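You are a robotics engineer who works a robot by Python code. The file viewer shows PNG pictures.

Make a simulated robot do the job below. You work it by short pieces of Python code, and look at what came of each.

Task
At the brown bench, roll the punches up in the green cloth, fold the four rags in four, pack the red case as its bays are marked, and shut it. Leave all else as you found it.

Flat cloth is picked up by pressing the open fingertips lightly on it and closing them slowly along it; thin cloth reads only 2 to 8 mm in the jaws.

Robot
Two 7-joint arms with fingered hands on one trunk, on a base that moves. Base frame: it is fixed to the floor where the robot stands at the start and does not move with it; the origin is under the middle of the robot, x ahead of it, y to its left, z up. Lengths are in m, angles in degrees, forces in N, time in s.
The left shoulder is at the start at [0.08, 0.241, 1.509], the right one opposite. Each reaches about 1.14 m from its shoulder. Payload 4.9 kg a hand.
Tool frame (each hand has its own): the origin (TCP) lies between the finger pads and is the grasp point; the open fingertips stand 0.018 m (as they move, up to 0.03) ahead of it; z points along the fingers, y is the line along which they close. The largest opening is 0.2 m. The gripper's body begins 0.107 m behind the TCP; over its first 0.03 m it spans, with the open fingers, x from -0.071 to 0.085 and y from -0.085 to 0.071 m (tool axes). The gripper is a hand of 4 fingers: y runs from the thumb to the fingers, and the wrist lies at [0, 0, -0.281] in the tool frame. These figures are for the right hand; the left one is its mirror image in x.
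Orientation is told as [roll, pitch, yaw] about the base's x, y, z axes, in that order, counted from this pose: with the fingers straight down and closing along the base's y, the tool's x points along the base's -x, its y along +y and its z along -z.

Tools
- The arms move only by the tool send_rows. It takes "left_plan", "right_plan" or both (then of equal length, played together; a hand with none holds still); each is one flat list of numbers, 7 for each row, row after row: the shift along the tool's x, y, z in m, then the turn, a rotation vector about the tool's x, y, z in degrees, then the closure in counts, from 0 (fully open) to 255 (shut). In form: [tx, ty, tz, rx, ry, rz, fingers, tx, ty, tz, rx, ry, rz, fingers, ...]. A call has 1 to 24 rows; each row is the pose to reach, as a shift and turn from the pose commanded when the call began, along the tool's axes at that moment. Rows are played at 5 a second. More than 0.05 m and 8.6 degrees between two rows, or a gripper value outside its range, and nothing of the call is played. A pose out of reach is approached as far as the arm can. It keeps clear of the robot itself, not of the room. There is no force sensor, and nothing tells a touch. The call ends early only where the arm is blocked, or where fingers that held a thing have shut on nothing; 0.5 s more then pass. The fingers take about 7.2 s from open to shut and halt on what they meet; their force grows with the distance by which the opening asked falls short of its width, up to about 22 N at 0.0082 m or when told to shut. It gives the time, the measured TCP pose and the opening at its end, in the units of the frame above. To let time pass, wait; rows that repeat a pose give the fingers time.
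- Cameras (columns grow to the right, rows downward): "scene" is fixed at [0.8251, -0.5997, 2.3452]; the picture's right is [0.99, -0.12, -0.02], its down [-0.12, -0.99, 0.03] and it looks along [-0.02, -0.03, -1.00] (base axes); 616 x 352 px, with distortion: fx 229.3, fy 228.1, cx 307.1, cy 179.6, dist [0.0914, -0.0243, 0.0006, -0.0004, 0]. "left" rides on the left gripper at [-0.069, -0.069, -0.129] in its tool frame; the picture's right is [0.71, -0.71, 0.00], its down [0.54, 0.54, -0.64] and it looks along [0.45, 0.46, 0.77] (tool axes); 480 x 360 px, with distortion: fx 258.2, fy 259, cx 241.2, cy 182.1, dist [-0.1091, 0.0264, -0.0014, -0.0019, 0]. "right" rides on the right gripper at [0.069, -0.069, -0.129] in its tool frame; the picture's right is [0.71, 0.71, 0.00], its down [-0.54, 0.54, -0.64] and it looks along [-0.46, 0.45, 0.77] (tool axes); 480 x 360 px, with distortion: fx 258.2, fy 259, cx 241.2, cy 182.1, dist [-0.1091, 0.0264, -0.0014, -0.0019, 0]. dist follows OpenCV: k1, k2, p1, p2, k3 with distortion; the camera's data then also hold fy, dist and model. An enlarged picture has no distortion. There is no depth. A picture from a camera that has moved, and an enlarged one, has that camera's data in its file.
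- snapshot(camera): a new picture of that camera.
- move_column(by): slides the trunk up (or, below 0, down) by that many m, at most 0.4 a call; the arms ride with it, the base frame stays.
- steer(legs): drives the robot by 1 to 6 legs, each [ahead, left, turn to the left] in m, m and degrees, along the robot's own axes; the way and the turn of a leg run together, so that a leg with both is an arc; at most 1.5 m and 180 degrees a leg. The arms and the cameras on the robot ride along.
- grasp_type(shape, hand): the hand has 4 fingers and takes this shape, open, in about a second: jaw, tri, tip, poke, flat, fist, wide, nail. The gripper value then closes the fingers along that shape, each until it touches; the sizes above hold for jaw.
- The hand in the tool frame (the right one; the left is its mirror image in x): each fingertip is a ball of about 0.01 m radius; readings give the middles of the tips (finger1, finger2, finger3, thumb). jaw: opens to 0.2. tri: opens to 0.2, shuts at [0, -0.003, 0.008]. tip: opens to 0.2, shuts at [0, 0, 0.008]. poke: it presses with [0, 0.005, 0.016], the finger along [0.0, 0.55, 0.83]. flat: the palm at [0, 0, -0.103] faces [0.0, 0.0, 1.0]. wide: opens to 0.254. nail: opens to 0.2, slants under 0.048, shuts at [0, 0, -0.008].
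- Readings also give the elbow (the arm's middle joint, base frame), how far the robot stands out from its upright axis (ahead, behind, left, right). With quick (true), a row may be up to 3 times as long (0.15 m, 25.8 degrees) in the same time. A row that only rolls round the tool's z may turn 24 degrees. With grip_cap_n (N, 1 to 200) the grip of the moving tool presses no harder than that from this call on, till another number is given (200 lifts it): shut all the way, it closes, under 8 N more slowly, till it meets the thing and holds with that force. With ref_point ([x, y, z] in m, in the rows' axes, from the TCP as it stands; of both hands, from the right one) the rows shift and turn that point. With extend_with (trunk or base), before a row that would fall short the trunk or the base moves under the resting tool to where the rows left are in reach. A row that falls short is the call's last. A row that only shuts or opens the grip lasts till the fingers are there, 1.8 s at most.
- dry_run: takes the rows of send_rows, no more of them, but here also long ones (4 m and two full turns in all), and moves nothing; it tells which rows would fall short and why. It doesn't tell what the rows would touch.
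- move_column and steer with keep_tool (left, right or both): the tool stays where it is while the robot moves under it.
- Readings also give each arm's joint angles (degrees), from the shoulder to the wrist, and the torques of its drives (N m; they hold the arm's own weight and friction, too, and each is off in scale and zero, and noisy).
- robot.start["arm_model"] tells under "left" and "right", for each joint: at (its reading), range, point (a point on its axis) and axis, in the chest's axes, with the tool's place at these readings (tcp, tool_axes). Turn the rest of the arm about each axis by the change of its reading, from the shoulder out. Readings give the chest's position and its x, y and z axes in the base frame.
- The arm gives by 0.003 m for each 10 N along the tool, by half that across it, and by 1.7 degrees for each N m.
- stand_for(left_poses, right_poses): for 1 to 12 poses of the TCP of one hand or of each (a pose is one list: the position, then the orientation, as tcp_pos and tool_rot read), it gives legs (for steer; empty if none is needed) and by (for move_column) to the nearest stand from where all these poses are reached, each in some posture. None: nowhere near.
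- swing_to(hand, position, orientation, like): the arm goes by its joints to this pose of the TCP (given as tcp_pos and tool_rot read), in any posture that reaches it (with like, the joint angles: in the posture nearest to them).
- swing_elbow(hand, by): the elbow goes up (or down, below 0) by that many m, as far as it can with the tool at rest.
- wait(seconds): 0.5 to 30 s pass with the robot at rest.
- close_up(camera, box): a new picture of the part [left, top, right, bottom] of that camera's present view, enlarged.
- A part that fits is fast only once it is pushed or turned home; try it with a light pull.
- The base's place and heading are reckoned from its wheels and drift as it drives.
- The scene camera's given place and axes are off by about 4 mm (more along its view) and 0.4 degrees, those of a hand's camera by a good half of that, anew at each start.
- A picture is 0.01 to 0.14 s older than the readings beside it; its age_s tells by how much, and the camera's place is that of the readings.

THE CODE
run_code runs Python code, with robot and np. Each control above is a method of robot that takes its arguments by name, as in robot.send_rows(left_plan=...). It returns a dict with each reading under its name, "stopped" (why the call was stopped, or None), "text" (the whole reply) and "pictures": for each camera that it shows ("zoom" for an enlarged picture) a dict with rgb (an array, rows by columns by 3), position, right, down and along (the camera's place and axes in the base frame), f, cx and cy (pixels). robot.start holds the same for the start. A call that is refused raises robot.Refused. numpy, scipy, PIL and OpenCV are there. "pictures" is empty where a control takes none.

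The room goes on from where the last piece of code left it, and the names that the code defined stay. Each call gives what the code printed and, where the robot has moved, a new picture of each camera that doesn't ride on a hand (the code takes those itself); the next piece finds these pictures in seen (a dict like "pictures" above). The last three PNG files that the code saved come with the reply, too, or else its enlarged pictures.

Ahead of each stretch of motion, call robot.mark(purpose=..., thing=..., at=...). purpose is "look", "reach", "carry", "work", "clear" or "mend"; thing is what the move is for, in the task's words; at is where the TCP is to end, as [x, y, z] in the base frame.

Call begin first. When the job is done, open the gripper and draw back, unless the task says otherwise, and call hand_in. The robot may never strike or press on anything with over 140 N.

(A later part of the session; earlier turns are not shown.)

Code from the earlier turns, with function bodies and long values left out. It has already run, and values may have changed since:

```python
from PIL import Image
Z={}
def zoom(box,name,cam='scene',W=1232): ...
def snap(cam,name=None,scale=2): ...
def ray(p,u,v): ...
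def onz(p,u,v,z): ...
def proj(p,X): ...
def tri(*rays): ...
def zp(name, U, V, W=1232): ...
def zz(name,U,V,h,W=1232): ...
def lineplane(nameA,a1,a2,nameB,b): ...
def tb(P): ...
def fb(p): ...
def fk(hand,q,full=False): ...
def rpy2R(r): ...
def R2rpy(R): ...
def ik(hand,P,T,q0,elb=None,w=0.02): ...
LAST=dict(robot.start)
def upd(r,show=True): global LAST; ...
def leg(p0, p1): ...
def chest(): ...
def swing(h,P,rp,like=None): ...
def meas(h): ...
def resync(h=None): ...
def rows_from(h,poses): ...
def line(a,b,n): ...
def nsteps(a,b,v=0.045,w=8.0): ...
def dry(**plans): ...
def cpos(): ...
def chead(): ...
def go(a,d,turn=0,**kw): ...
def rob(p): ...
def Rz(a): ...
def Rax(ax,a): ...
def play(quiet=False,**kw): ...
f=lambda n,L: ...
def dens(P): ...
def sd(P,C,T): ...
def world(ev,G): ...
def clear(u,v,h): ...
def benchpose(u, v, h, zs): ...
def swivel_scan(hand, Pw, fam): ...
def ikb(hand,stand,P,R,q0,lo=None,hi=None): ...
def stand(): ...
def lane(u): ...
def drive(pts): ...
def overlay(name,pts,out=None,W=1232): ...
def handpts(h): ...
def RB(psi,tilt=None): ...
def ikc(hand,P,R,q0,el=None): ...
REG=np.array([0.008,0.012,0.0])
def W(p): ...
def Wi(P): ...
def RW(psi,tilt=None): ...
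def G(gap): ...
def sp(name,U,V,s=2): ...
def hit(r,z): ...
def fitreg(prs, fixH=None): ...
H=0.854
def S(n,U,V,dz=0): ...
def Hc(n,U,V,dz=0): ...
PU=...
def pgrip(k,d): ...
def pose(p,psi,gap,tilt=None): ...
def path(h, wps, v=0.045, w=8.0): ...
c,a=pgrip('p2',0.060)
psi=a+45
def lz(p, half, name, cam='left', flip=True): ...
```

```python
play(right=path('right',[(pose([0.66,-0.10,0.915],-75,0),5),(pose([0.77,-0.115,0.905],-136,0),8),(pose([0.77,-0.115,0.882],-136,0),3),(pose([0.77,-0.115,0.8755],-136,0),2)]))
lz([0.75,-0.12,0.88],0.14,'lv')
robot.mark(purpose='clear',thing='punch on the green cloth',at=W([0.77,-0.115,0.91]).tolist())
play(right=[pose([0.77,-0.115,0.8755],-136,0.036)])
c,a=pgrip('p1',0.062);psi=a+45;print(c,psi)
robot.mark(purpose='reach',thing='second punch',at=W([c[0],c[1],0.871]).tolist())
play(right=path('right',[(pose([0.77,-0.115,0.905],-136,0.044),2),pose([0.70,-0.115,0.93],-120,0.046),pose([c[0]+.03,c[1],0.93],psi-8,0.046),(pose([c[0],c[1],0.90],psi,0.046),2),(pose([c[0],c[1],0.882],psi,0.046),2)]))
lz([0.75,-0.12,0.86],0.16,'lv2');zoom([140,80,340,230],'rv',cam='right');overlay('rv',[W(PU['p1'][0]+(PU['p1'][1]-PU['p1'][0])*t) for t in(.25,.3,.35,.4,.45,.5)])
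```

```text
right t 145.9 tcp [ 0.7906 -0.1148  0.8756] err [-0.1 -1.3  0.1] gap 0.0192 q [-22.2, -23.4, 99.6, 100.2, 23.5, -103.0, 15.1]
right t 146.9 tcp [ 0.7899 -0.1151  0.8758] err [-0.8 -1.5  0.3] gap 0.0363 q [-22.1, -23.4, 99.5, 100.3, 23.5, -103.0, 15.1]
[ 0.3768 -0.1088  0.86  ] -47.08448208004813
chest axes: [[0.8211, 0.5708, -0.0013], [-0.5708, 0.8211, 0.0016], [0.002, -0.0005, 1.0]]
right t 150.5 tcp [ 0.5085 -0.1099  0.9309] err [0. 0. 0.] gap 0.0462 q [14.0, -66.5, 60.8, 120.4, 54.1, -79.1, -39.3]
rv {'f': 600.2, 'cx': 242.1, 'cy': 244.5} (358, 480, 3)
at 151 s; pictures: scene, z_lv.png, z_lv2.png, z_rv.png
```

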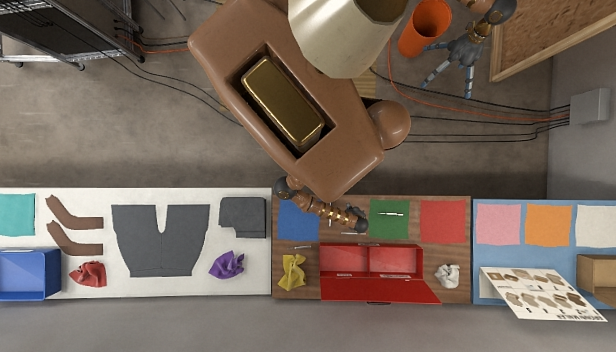

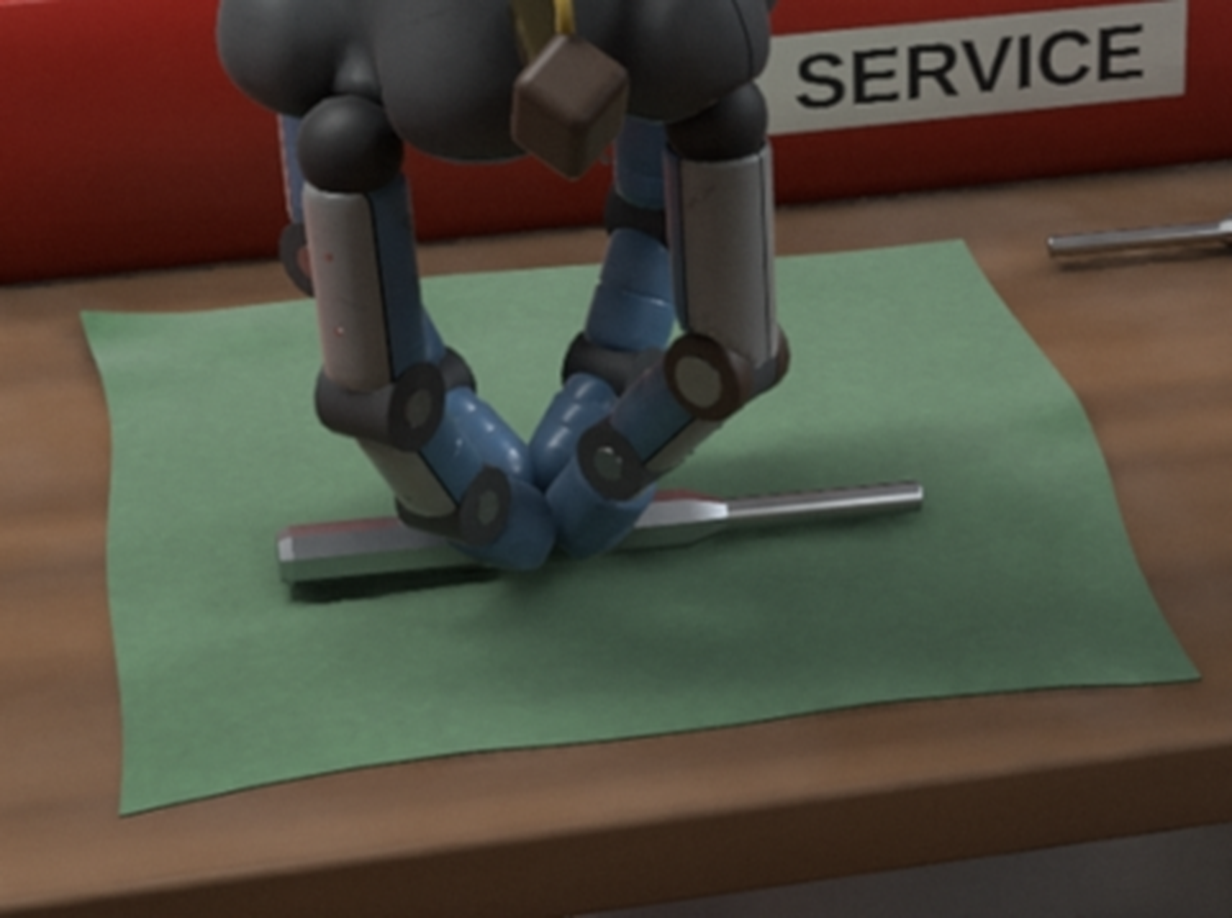

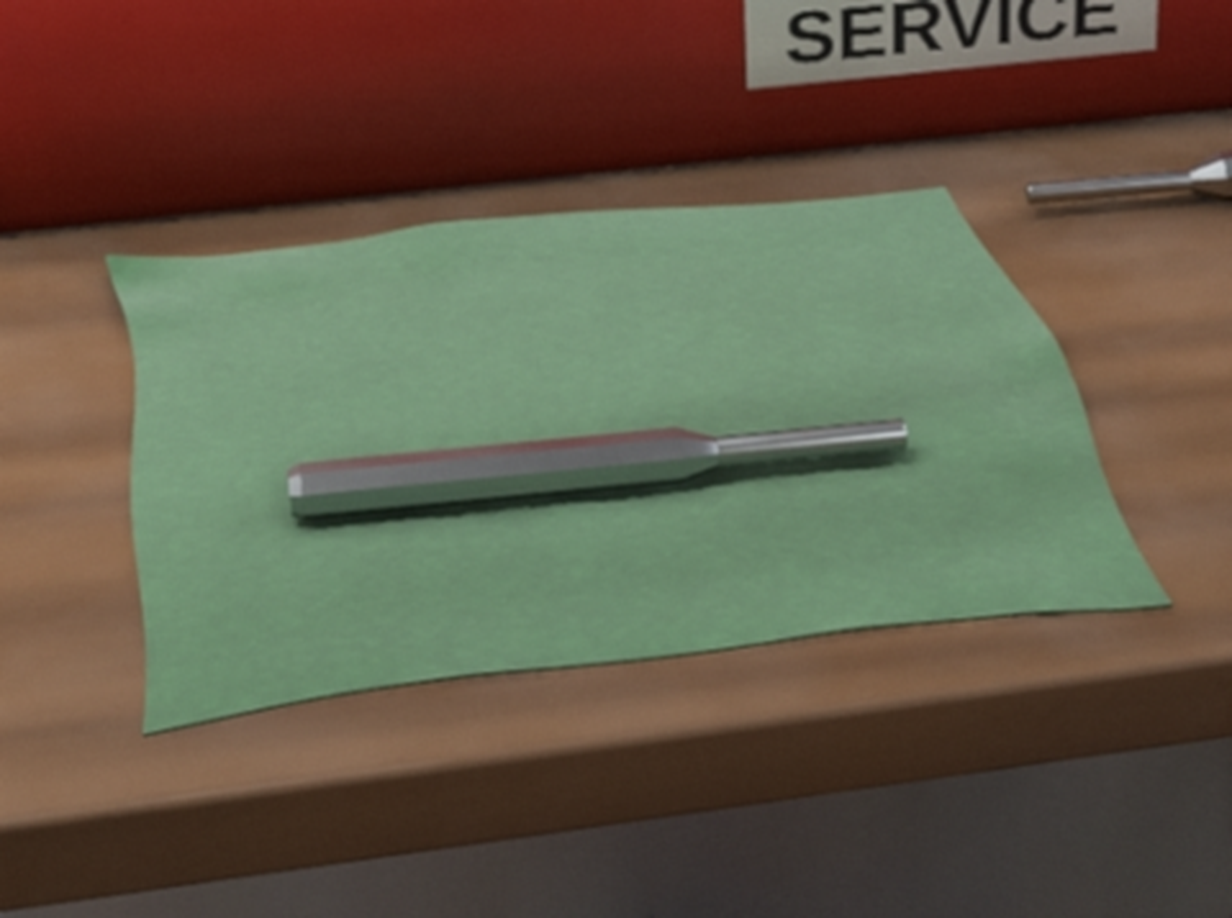

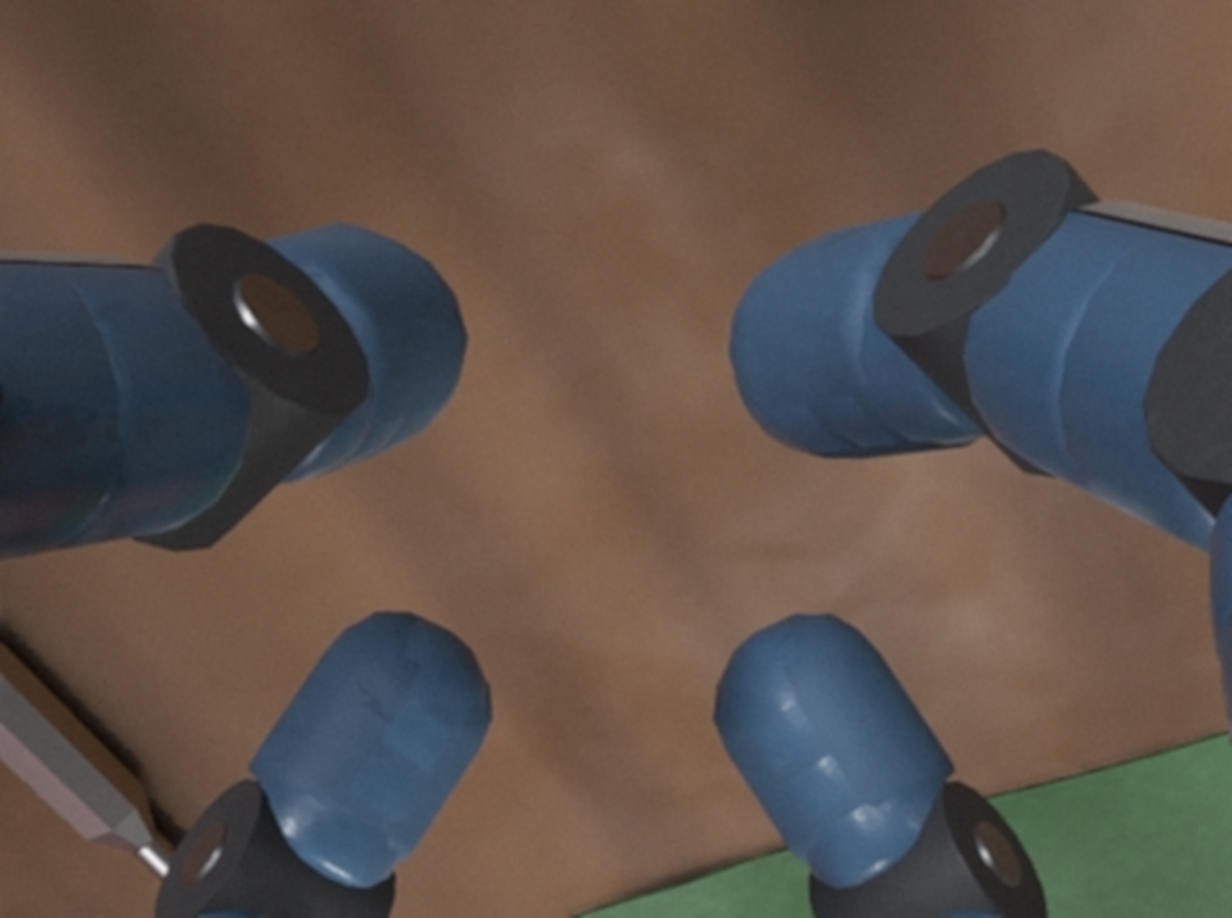

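```python
print(LAST['text'][:600]);print('...',[l for l in LAST['text'].split('\n') if 'short' in l])
pr=path('right',[pose([c[0]+.03,c[1],0.93],psi-8,0.046),(pose([c[0],c[1],0.90],psi,0.046),2),(pose([c[0],c[1],0.882],psi,0.046),2)]);dry(right=pr);
print([k for k in LAST.keys()])
```

```text
time_s: 150.5
left_tcp_pos: [1.4879, -0.2244, 1.2416]
left_tool_rot: [14.8, 13.8, 115.2]
left_finger_gap: 0.1995
left_shape: tip
left_fingertips: [[-0.147, -0.0003, -0.0127], [0.0003, 0.1095, 0.0084], [0.1459, -0.0007, -0.013], [0.0001, -0.1108, 0.0073]]
left_joint angles: [-1.7, 83.5, -81.9, 78.5, 100.6, -88.8, -111.2]
left_joint torques: [-0.76, 39.97, 16.84, 2.59, 0.49, 0.55, -0.03]
left_elbow: [1.2, 0.124, 1.465]
right_tcp_pos: [1.053, -0.8853, 0.9309]
right_tool_rot: [-0.2, -0.4, -79.8]
right_finger_gap: 0.0462
right_shape: jaw
right_fingertips: [[0.0324, -0.0004, 0.0084], [0.0001, 0.0337
... ["right hand out of reach, approached as far as the arm can: row 11 (row 11: the arm would meet the robot's body; short by 0.016 m and 4.0 degrees)"]
right hand would fall short: row 1, 2, 3, 4, 5, 6, 7 (row 1: the arm would meet the robot's body; short by 0.025 m and 5.0 degrees; another posture of the arm reaches the last pose; with extend_with the robot looks for a place from which the rows are in reach)
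right fingertips at the last pose, as now bent (base frame): [[0.924, -0.844, 0.874], [0.969, -0.85, 0.874], [0.962, -0.896, 0.874], [0.916, -0.889, 0.874]]
['stopped', 'text', 'time_s', 'left_tcp_pos', 'left_tool_rot', 'left_finger_gap', 'left_shape', 'left_fingertips', 'left_joint angles', 'left_joint torques', 'left_elbow', 'right_tcp_pos', 'right_tool_rot', 'right_finger_gap', 'right_shape', 'right_fingertips', 'right_joint angles', 'right_joint torques', 'right_elbow', 'trunk travel left (down, up)', 'robot x, y, heading', 'stands out', 'chest position', 'chest axes', 'pictures', 'arm_model', 'stopped in leg 1', "left joints allow a turn about the tool's z of", "right joints allow a turn about the tool's z of", 'right hand out of reach, approached as far as the arm can']
at 151 s; pictures: scene
```

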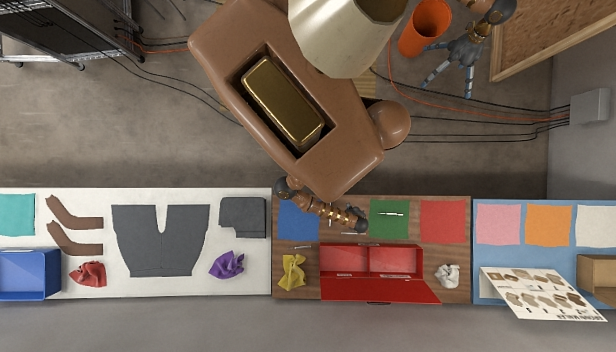

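```python
r=upd(robot.swing_elbow(hand='right',by=-0.25));print(r['time_s'],r['right_joint angles'],tb(r['right_elbow']),r['right_tcp_pos']);resync('right')
pr=path('right',[pose([c[0]+.03,c[1],0.915],psi-8,0.046),(pose([c[0],c[1],0.90],psi,0.046),2),(pose([c[0],c[1],0.882],psi,0.046),2)]);dry(right=pr);
print([l for l in r['text'].split('\n') if 'allow' in l or 'elbow' in l])
```

```text
151.0 [14.0, -66.5, 60.8, 120.4, 54.2, -79.2, -39.2] [0.1477 0.0768 1.312 ] [1.0525, -0.8851, 0.9312]
right hand would fall short: row 1, 2, 3, 4, 5, 6, 7 (row 1: the arm would meet the robot's body; short by 0.026 m and 6.0 degrees; another posture of the arm reaches the last pose; with extend_with the robot looks for a place from which the rows are in reach)
right fingertips at the last pose, as now bent (base frame): [[0.924, -0.844, 0.873], [0.97, -0.851, 0.873], [0.963, -0.897, 0.873], [0.916, -0.89, 0.873]]
['left_elbow: [1.2, 0.125, 1.465]', 'right_elbow: [0.717, -0.657, 1.312]']
at 151 s; pictures: scene
```

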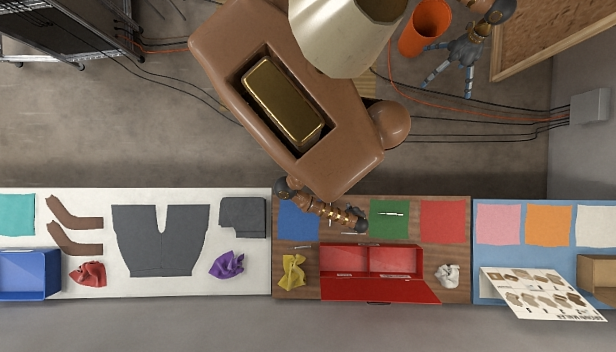

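```python
OFF=np.array([-0.016,-0.008,0]);print(stand())
robot.mark(purpose='reach',thing='second punch',at=W([c[0],c[1],0.871]).tolist())
drive([lane(0.085)+[0,0.002,0]])
print(Wi(LAST['right_tcp_pos']))
pr=path('right',[(pose([c[0],c[1],0.925],psi,0.046),3)]);r=dry(right=pr)
if 'short' not in r['text']:
    play(right=pr);snap('right','r14');lz([0.45,-0.15,0.86],0.25,'lv')
```

```text
[ 0.2527  0.4261 41.6441]
[[-0.116, 0.122, -2.774]] 2.1 stand [ 0.082   0.4453 39.13  ] [0.0777 0.0597 0.0576]
[ 0.2934 -0.1012  0.9314]
every row is in reach
right fingertips at the last pose, as now bent (base frame): [[0.924, -0.845, 0.917], [0.97, -0.851, 0.917], [0.963, -0.897, 0.917], [0.917, -0.89, 0.916]]
right t 154.5 tcp [ 0.3982 -0.1082  0.9244] err [ 0.9 -0.3 -0.6] gap 0.0462 q [7.0, -55.6, 67.3, 117.3, 49.8, -88.6, -65.9]
at 155 s; pictures: scene, s_r14.png, z_lv.png
```

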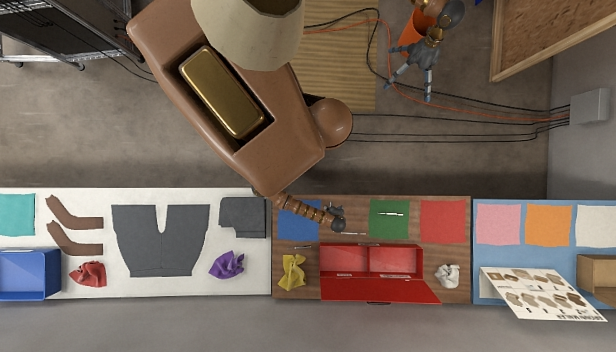

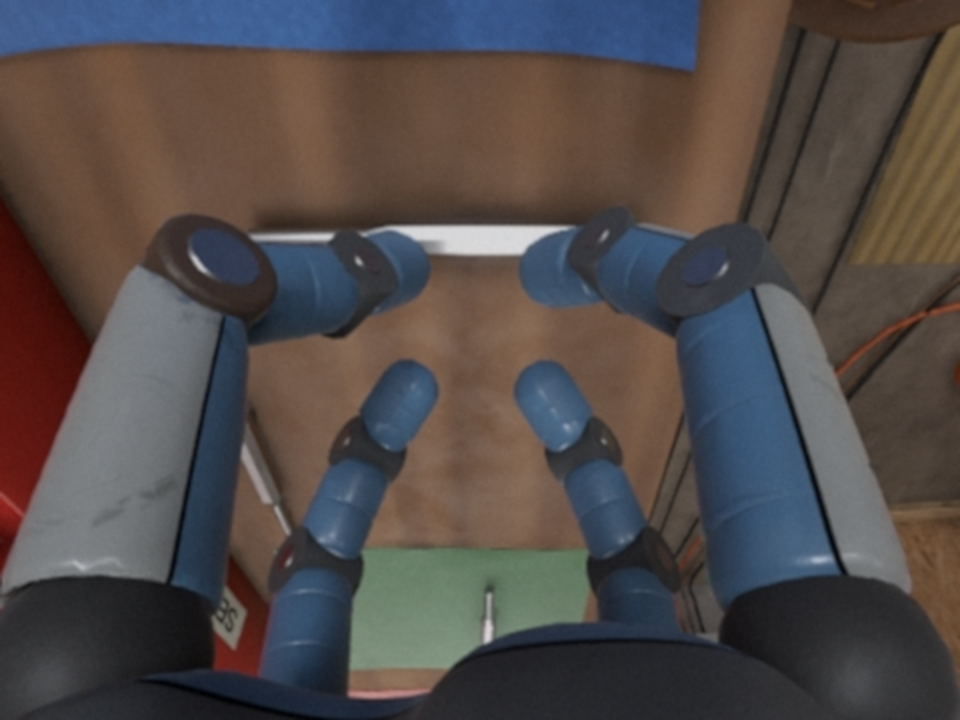

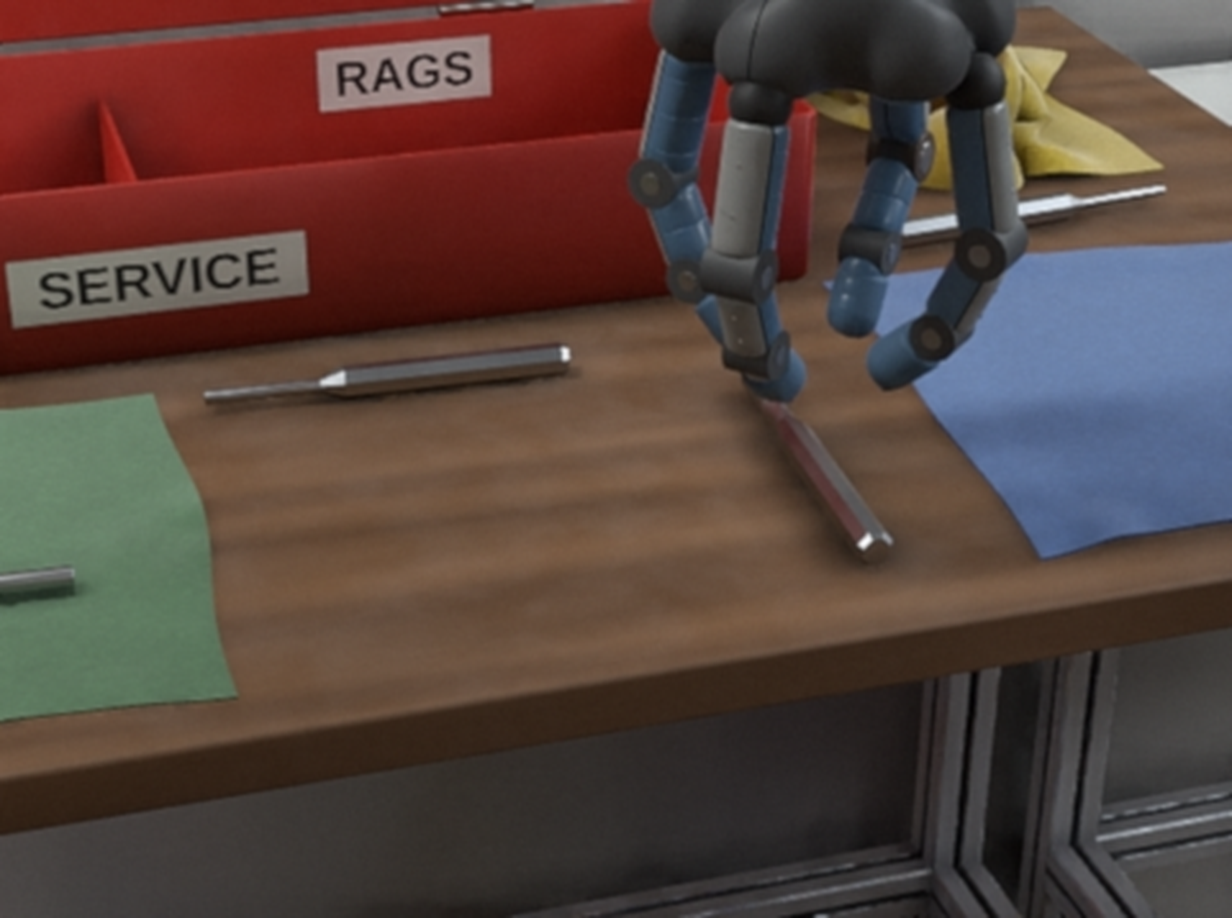

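```python
def rc(name,U,V,s=None):
    # corrected ray of the right hand camera
    z=Z[name];o,d=(sp(name,U,V,s) if s else zp(name,U,V));sg=-1 if z.get('flipped') else 1
    return o+sg*(0.0015*z['right']-0.0015*z['down']),d
prs=[(zp('a',656,113),zp('lv',1043,558),0),(zp('b',285,105),zp('lv',236,696),0),(zp('b',268,556),zp('lv',155,394),0),(zp('a',770,140),zp('lv',876,546),.006),(zp('a',888,502),zp('lv',569,354),.006),(zp('a',1179,516),zp('lv',205,398),.006),(zp('a',249,691),zp('lv',1166,190),.006)]
fitreg(prs,H);fitreg(prs)
print('blue corner',S('a',656,113),tb(hit(rc('r14',695,72,2),H)),'p1 line',tb(hit(rc('r14',480,240,2),H+.006)),c)
print('p3 taper',S('a',1085,512,.006),tb(hit(rc('r14',277,505,2),H+.006)))
```

```text
[0.0157 0.0044 0.0203 0.86  ] [0.2 0.2 0.2 0.5 0.3 0.3 0.2]
[0.0152 0.0032 0.0102 0.8532] [0.2 0.2 0.2 0.5 0.4 0.2 0.1]
blue corner [ 0.3166 -0.0329  0.854 ] [ 0.3337 -0.0297  0.854 ] p1 line [ 0.3941 -0.1083  0.86  ] [ 0.3768 -0.1088  0.86  ]
p3 taper [ 0.5534 -0.252   0.86  ] [ 0.5736 -0.2472  0.86  ]
at 155 s; pictures: none, as the robot has not moved
```

```python
REG[:]=[0.017,0.003,0.05]
lz([0.75,-0.15,H],0.16,'sg',cam='scene')
play(right=path('right',[(pose([c[0],c[1],0.885],psi,0.044),3),(pose([c[0],c[1],0.871],psi,0.042),3)]))
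play(right=[pose([c[0],c[1],0.871],psi,0.0)],grip_cap_n=12);print(LAST['right_fingertips'])
robot.mark(purpose='carry',thing='second punch to the green cloth',at=W([0.77,-0.13,0.885]).tolist())
play(right=path('right',[(pose([c[0],c[1],0.892],psi,0.0),3),(pose([c[0]+.05,c[1],0.92],psi-12,0.0),3),(pose([0.74,-0.13,0.92],-136,0.0),11),(pose([0.77,-0.13,0.90],-136,0.0),3)]));print(LAST['right_fingertips'])
lz([0.76,-0.12,0.88],0.12,'lv');zoom([140,80,340,230],'rv',cam='right')
```

```text
right t 156.0 tcp [ 0.3951 -0.1061  0.8703] err [ 1.3 -0.3 -0.7] gap 0.0429 q [9.5, -50.4, 64.5, 112.0, 44.5, -86.0, -70.3]
right t 157.7 tcp [ 0.3951 -0.1059  0.8725] err [ 1.3 -0.1  1.5] gap 0.0195 q [9.5, -50.5, 64.6, 112.3, 44.5, -86.1, -70.2]
[[0.0144, -0.0026, 0.0063], [-0.0044, 0.0147, 0.0066], [-0.0157, 0.0026, 0.006], [0.0004, -0.0138, 0.0064]]
right t 162.8 tcp [ 0.7876 -0.127   0.8999] err [ 0.6 -0.3 -0.1] gap 0.0195 q [-60.1, -38.2, 116.0, 79.3, 34.1, -96.6, 28.0]
[[0.0137, -0.0043, 0.0051], [-0.0044, 0.0147, 0.0066], [-0.0157, 0.0028, 0.0054], [0.0004, -0.0138, 0.0064]]
rv {'f': 600.2, 'cx': 242.1, 'cy': 244.5} (358, 480, 3)
at 163 s; pictures: scene, z_sg.png, z_lv.png, z_rv.png
```

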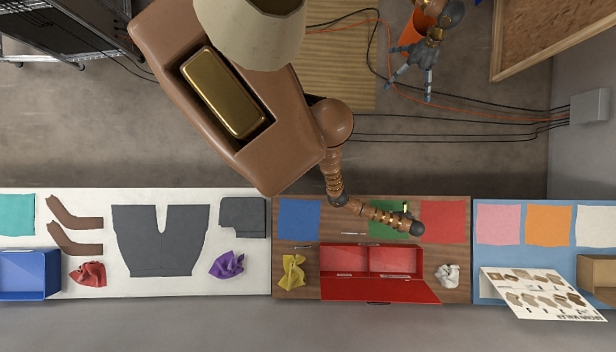

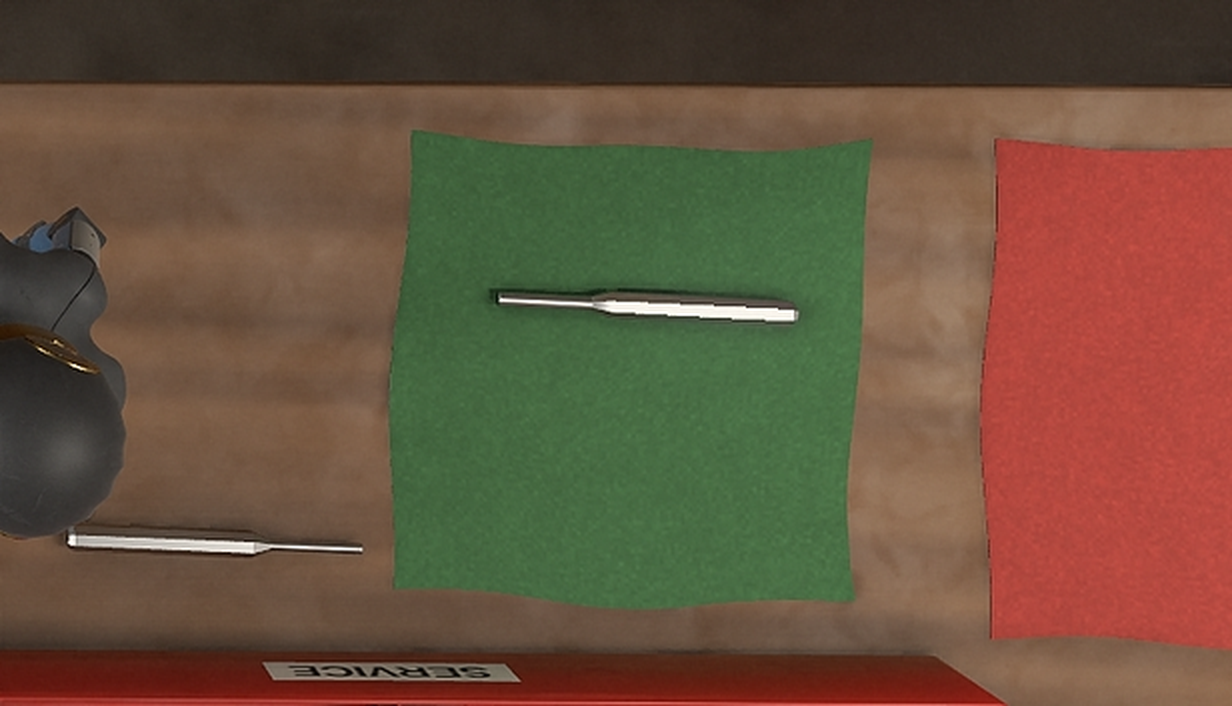

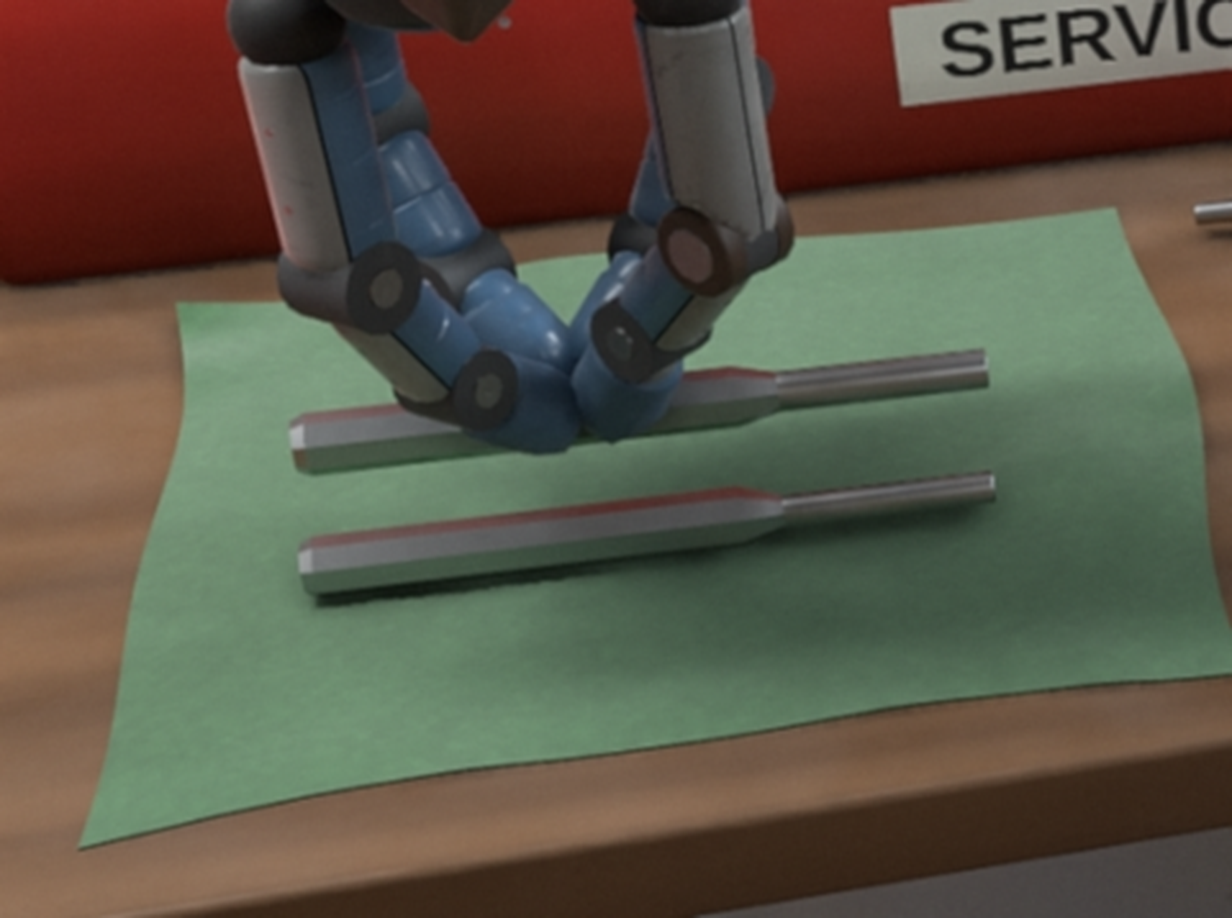

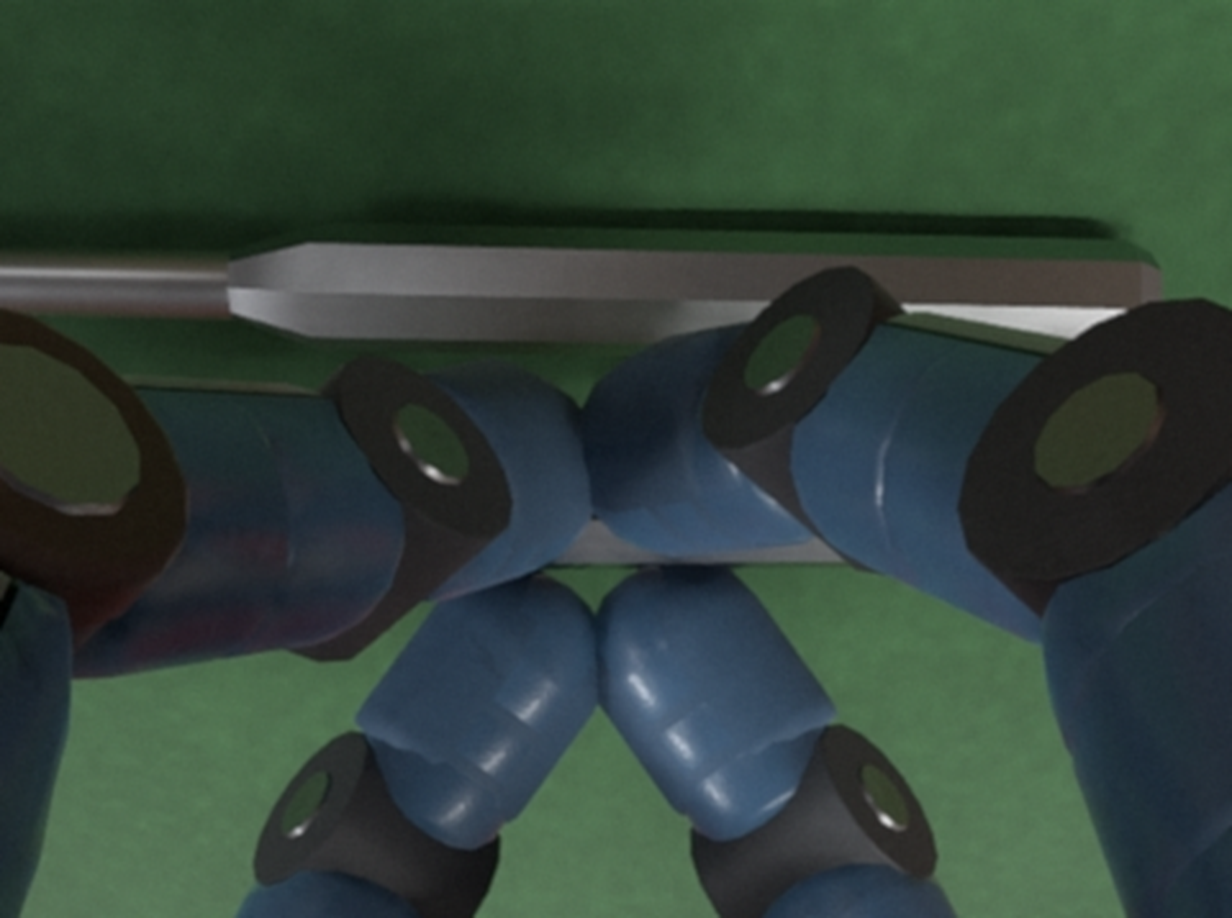

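```python
a_,b_=S('sg',799,314,.008),S('sg',497,297,.008);print(a_,b_,np.degrees(np.arctan2(*(a_-b_)[[1,0]])))
vv=np.interp(0.77,[b_[0],a_[0]],[b_[1],a_[1]]);print(vv,Wi(hit(rc('rv',640,290),H+.008)))
vv=vv-0.0150
play(right=path('right',[(pose([0.769,vv,0.8845],-137.5,0),3)]))
robot.mark(purpose='clear',thing='second punch on the green cloth',at=W([0.77,vv,0.92]).tolist())
play(right=[pose([0.769,vv,0.8845],-137.5,0.028)])
c,a=pgrip('p3',0.056);psi=a-135;print(c,psi)
robot.mark(purpose='reach',thing='third punch',at=W([c[0],c[1],0.871]).tolist())
play(right=path('right',[(pose([0.769,vv,0.91],-137.5,0.036),2),pose([0.56,c[1]+.02,0.93],psi,0.042),(pose([c[0],c[1],0.905],psi,0.042),3),(pose([c[0],c[1],0.885],psi,0.042),2)]))
lz([0.75,-0.15,H],0.16,'sg',cam='scene');lz([0.62,-0.18,0.88],0.25,'lv');zoom([140,80,340,230],'rv',cam='right');overlay('rv',[W(PU['p3'][0]+(PU['p3'][1]-PU['p3'][0])*t) for t in(.25,.3,.35,.4,.45,.5)])
```

```text
[ 0.8376 -0.1238  0.862 ] [ 0.6753 -0.1152  0.862 ] -3.0087541307528345
-0.1202123705782669 [ 0.7737 -0.1189  0.862 ]
right t 163.7 tcp [ 0.7866 -0.1324  0.8846] err [ 0.6 -0.5  0.1] gap 0.0195 q [-60.7, -38.2, 116.1, 76.6, 34.0, -94.8, 28.3]
right t 164.7 tcp [ 0.786  -0.1315  0.8846] err [0.1 0.4 0.1] gap 0.0276 q [-60.6, -38.1, 116.0, 76.8, 34.0, -94.8, 28.3]
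[ 0.5009 -0.2495  0.86  ] -137.45760558401744
right t 167.9 tcp [ 0.5186 -0.2456  0.8848] err [ 0.7  0.8 -0.2] gap 0.0411 q [-24.9, -32.6, 110.3, 87.7, 30.7, -98.8, 2.4]
rv {'f': 600.2, 'cx': 242.1, 'cy': 244.5} (358, 480, 3)
at 168 s; pictures: scene, z_sg.png, z_lv.png, z_rv.png
```

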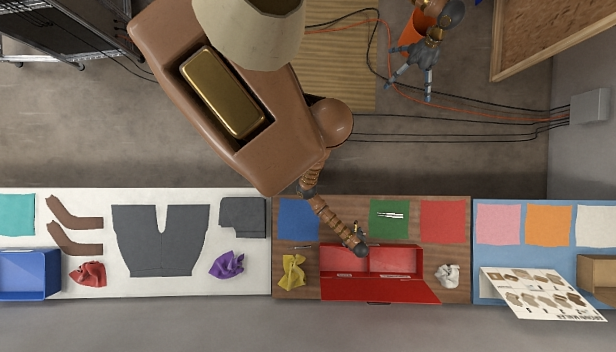

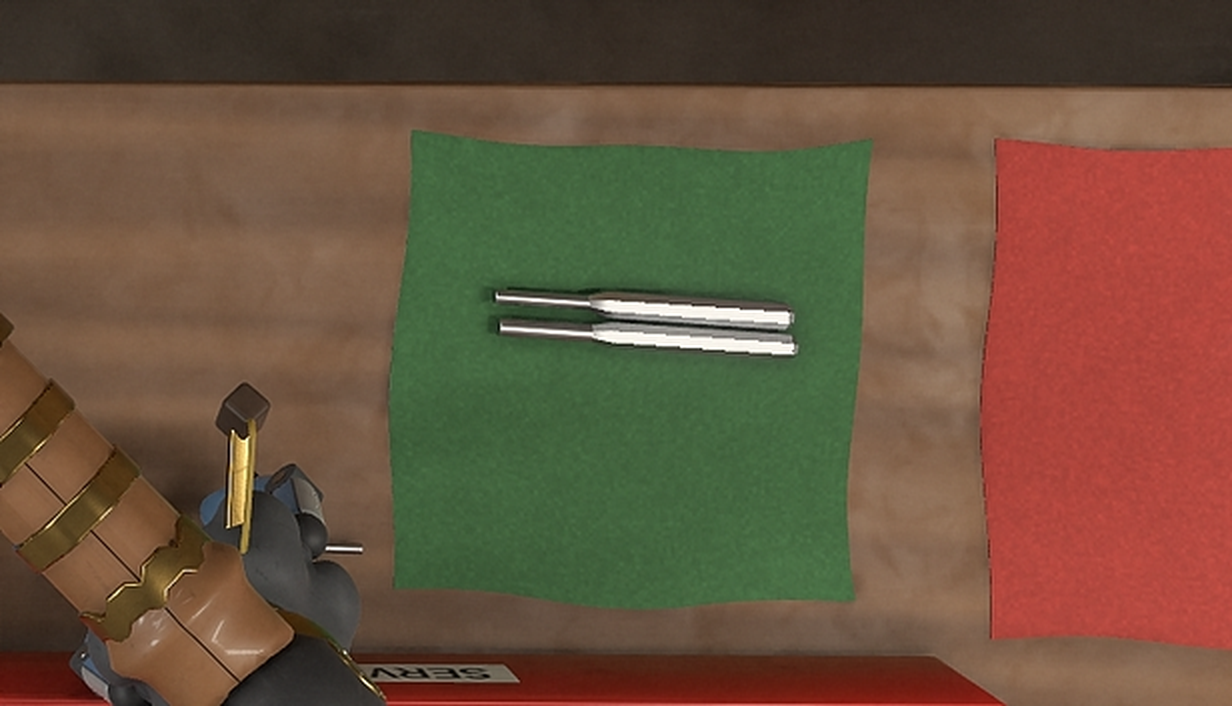

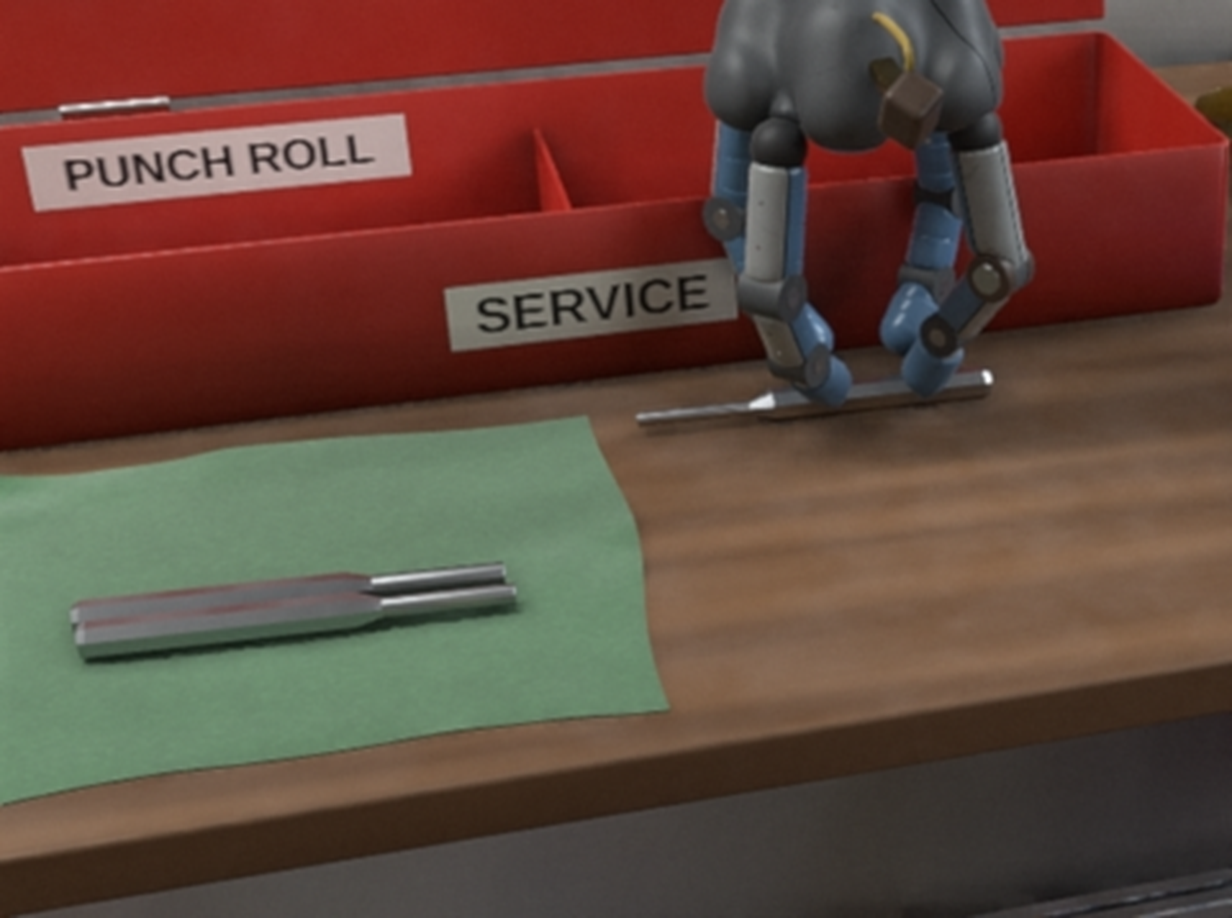

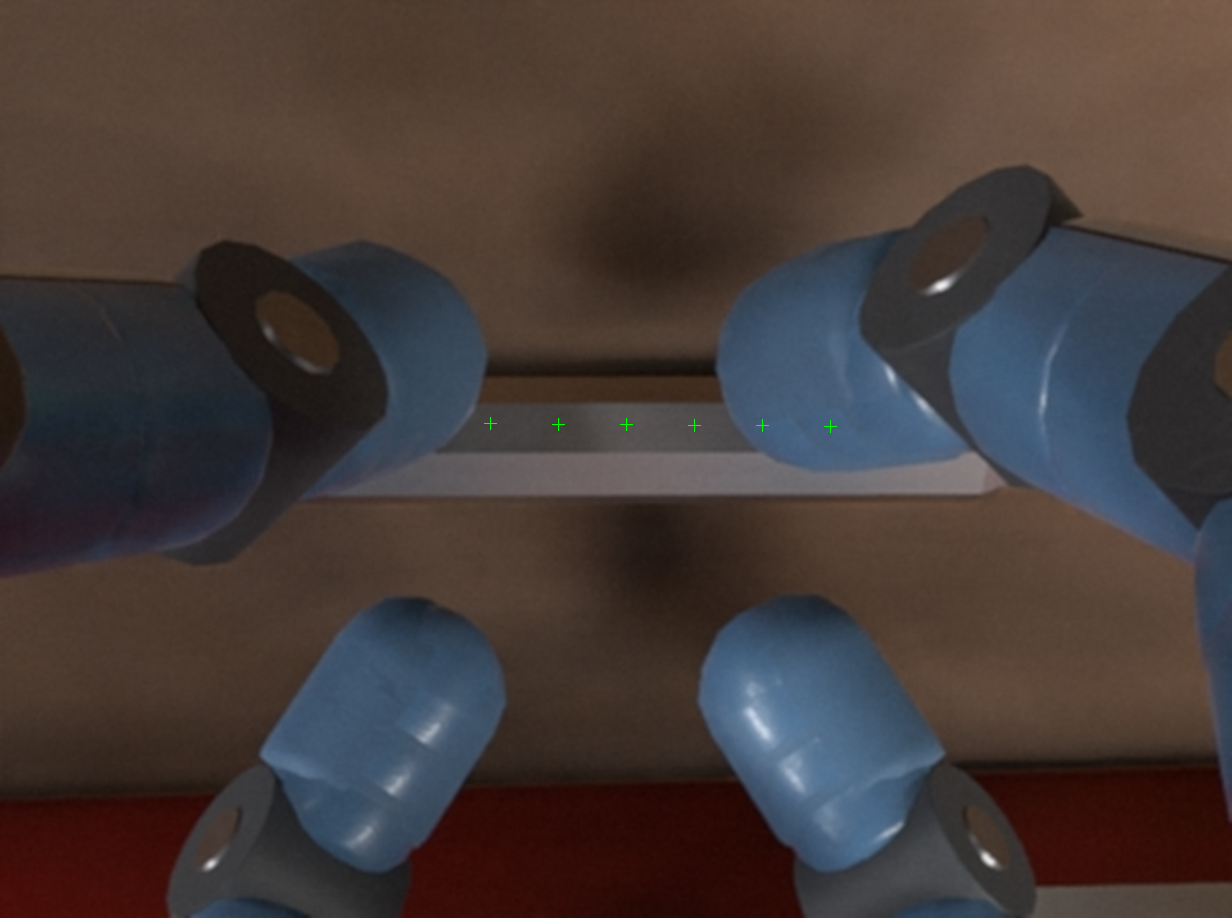

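```python
a_,b_=S('sg',799,347,.008),S('sg',499,327,.008);an=np.degrees(np.arctan2(*(a_-b_)[[1,0]]));print(a_,b_,an)
vv=np.interp(0.731,[b_[0],a_[0]],[b_[1],a_[1]])-0.0135
play(right=path('right',[(pose([c[0],c[1],0.8705],psi,0.040),3)]))
play(right=[pose([c[0],c[1],0.8705],psi,0.0)],grip_cap_n=12);print(LAST['right_fingertips'])
robot.mark(purpose='carry',thing='third punch to the green cloth',at=W([0.731,vv,0.885]).tolist())
play(right=path('right',[(pose([c[0],c[1]+.002,0.89],psi,0.0),3),(pose([c[0]+.05,c[1]+.03,0.915],psi,0.0),3),(pose([0.71,vv-.005,0.915],-135+an,0.0),6),(pose([0.731,vv,0.898],-135+an,0.0),2),(pose([0.731,vv,0.8845],-135+an,0.0),3)]));print(LAST['right_fingertips'])
lz([0.75,-0.13,0.88],0.12,'lv');zoom([140,80,340,230],'rv',cam='right')
```

```text
[ 0.8378 -0.1417  0.862 ] [ 0.6766 -0.1315  0.862 ] -3.5976940471623178
right t 168.8 tcp [ 0.5186 -0.2464  0.8707] err [0.6 0.  0.2] gap 0.0411 q [-24.7, -32.1, 110.0, 86.3, 30.3, -96.8, 2.2]
right t 170.3 tcp [ 0.5185 -0.2462  0.8724] err [0.5 0.2 1.9] gap 0.0228 q [-24.9, -32.2, 110.1, 86.2, 30.5, -97.1, 2.4]
[[0.016, -0.0028, 0.0052], [-0.0035, 0.0141, 0.0047], [-0.0151, 0.0024, 0.0064], [-0.0002, -0.0166, 0.005]]
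right t 174.2 tcp [ 0.7488 -0.1448  0.884 ] err [ 0.9  0.4 -0.5] gap 0.0222 q [-54.8, -35.9, 115.0, 80.5, 32.4, -96.2, 26.5]
[[0.0148, -0.0038, 0.0048], [-0.0035, 0.0141, 0.0047], [-0.0145, 0.0027, 0.0048], [0.0003, -0.0147, 0.0048]]
rv {'f': 600.2, 'cx': 242.1, 'cy': 244.5} (358, 480, 3)
at 174 s; pictures: scene, z_lv.png, z_rv.png
```

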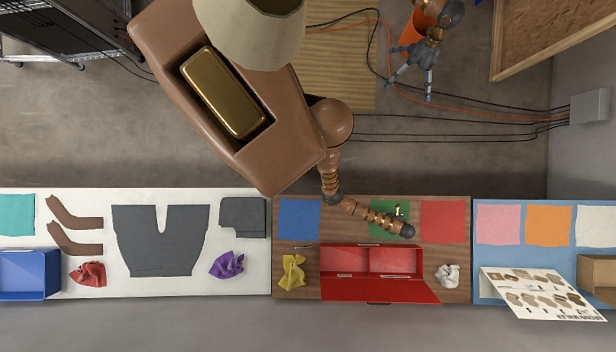

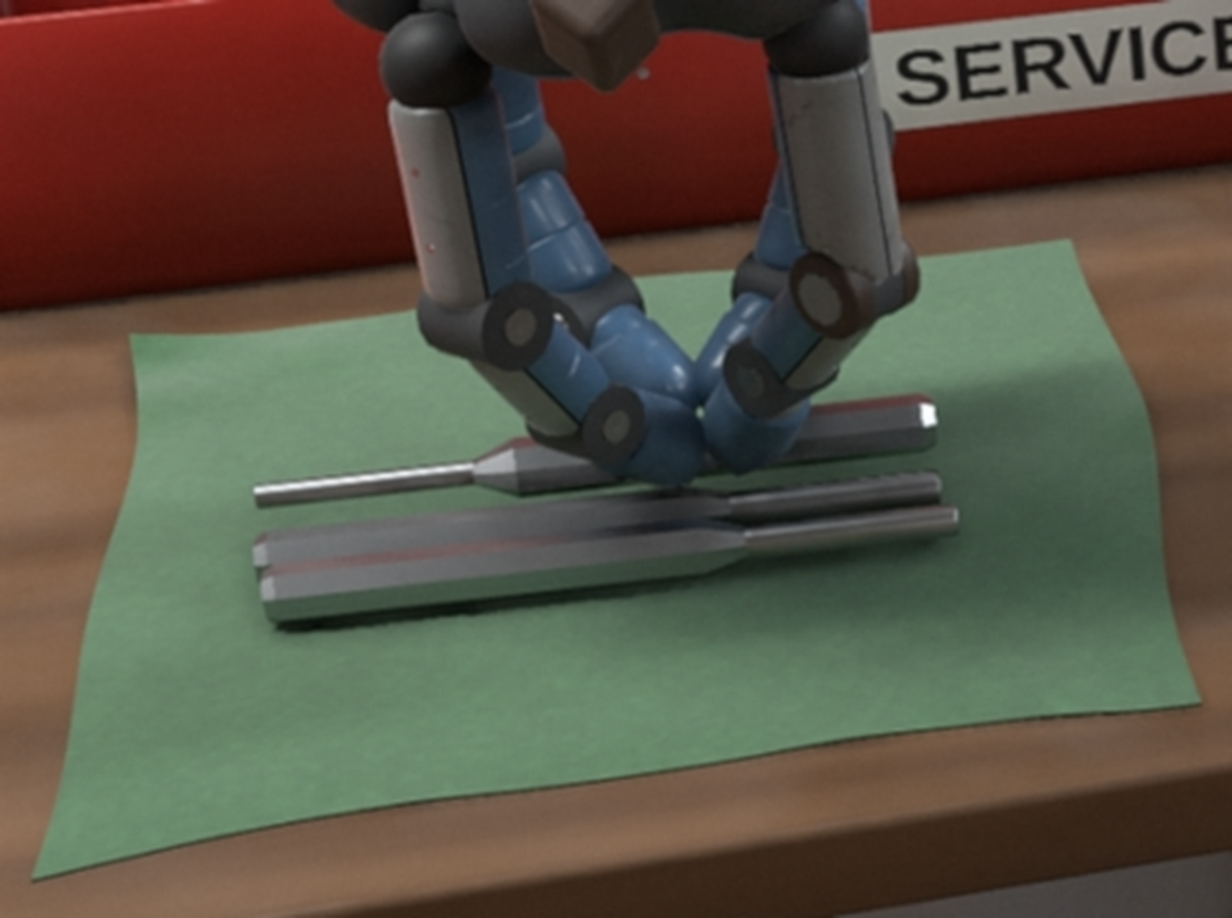

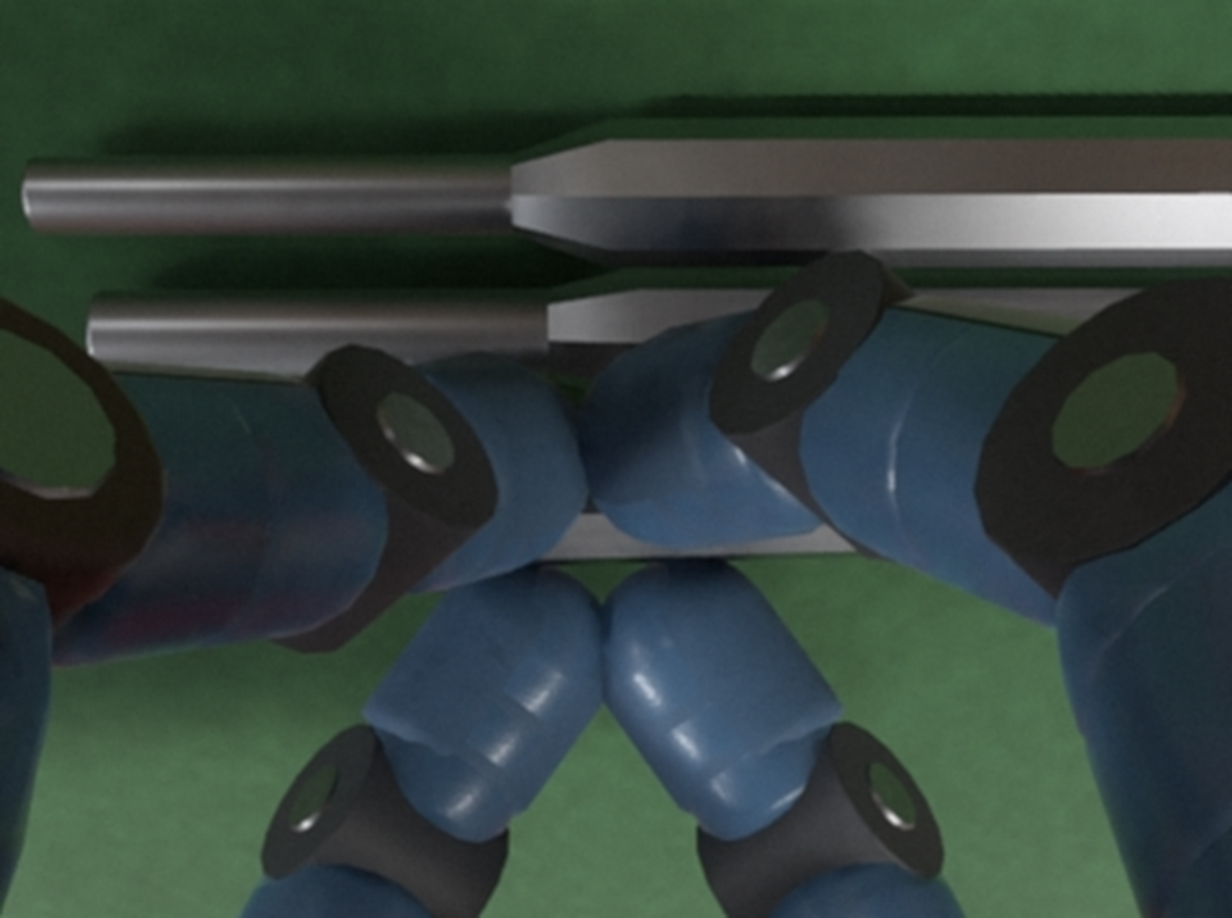

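```python
robot.mark(purpose='clear',thing='third punch on the green cloth',at=W([0.731,vv,0.92]).tolist())
play(right=[pose([0.731,vv,0.8845],-135+an,0.028)])
c,a=pgrip('p4',0.055);psi=a+45;print(c,psi)
robot.mark(purpose='reach',thing='fourth punch',at=W([c[0],c[1],0.871]).tolist())
pr=path('right',[(pose([0.731,vv,0.912],-135+an,0.036),2),pose([0.27,-0.23,0.94],psi,0.040),pose([0.21,-0.28,0.93],psi,0.040),(pose([c[0],c[1],0.905],psi,0.040),3),(pose([c[0],c[1],0.885],psi,0.040),2)])
r=dry(right=pr)
if 'short' not in r['text']:
    play(right=pr)
    lz([0.75,-0.15,H],0.16,'sg',cam='scene');lz([0.22,-0.32,0.88],0.2,'lv');zoom([140,80,340,230],'rv',cam='right');overlay('rv',[W(PU['p4'][0]+(PU['p4'][1]-PU['p4'][0])*t) for t in(.25,.3,.35,.4,.45,.5)])
```

```text
right t 175.1 tcp [ 0.7483 -0.1449  0.8847] err [0.3 0.3 0.2] gap 0.0273 q [-54.7, -35.9, 115.0, 80.6, 32.4, -96.2, 26.5]
[ 0.1969 -0.3428  0.86  ] -128.41608323426897
every row is in reach
right fingertips at the last pose, as now bent (base frame): [[0.751, -1.062, 0.876], [0.751, -1.096, 0.876], [0.717, -1.096, 0.876], [0.717, -1.062, 0.876]]
right t 179.7 tcp [ 0.2145 -0.3405  0.8849] err [ 0.4 -0.5 -0.1] gap 0.0366 q [-2.7, -45.6, 104.7, 74.1, 43.9, -88.9, -31.4]
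rv {'f': 600.2, 'cx': 242.1, 'cy': 244.5} (358, 480, 3)
at 180 s; pictures: scene, z_sg.png, z_lv.png, z_rv.png
```

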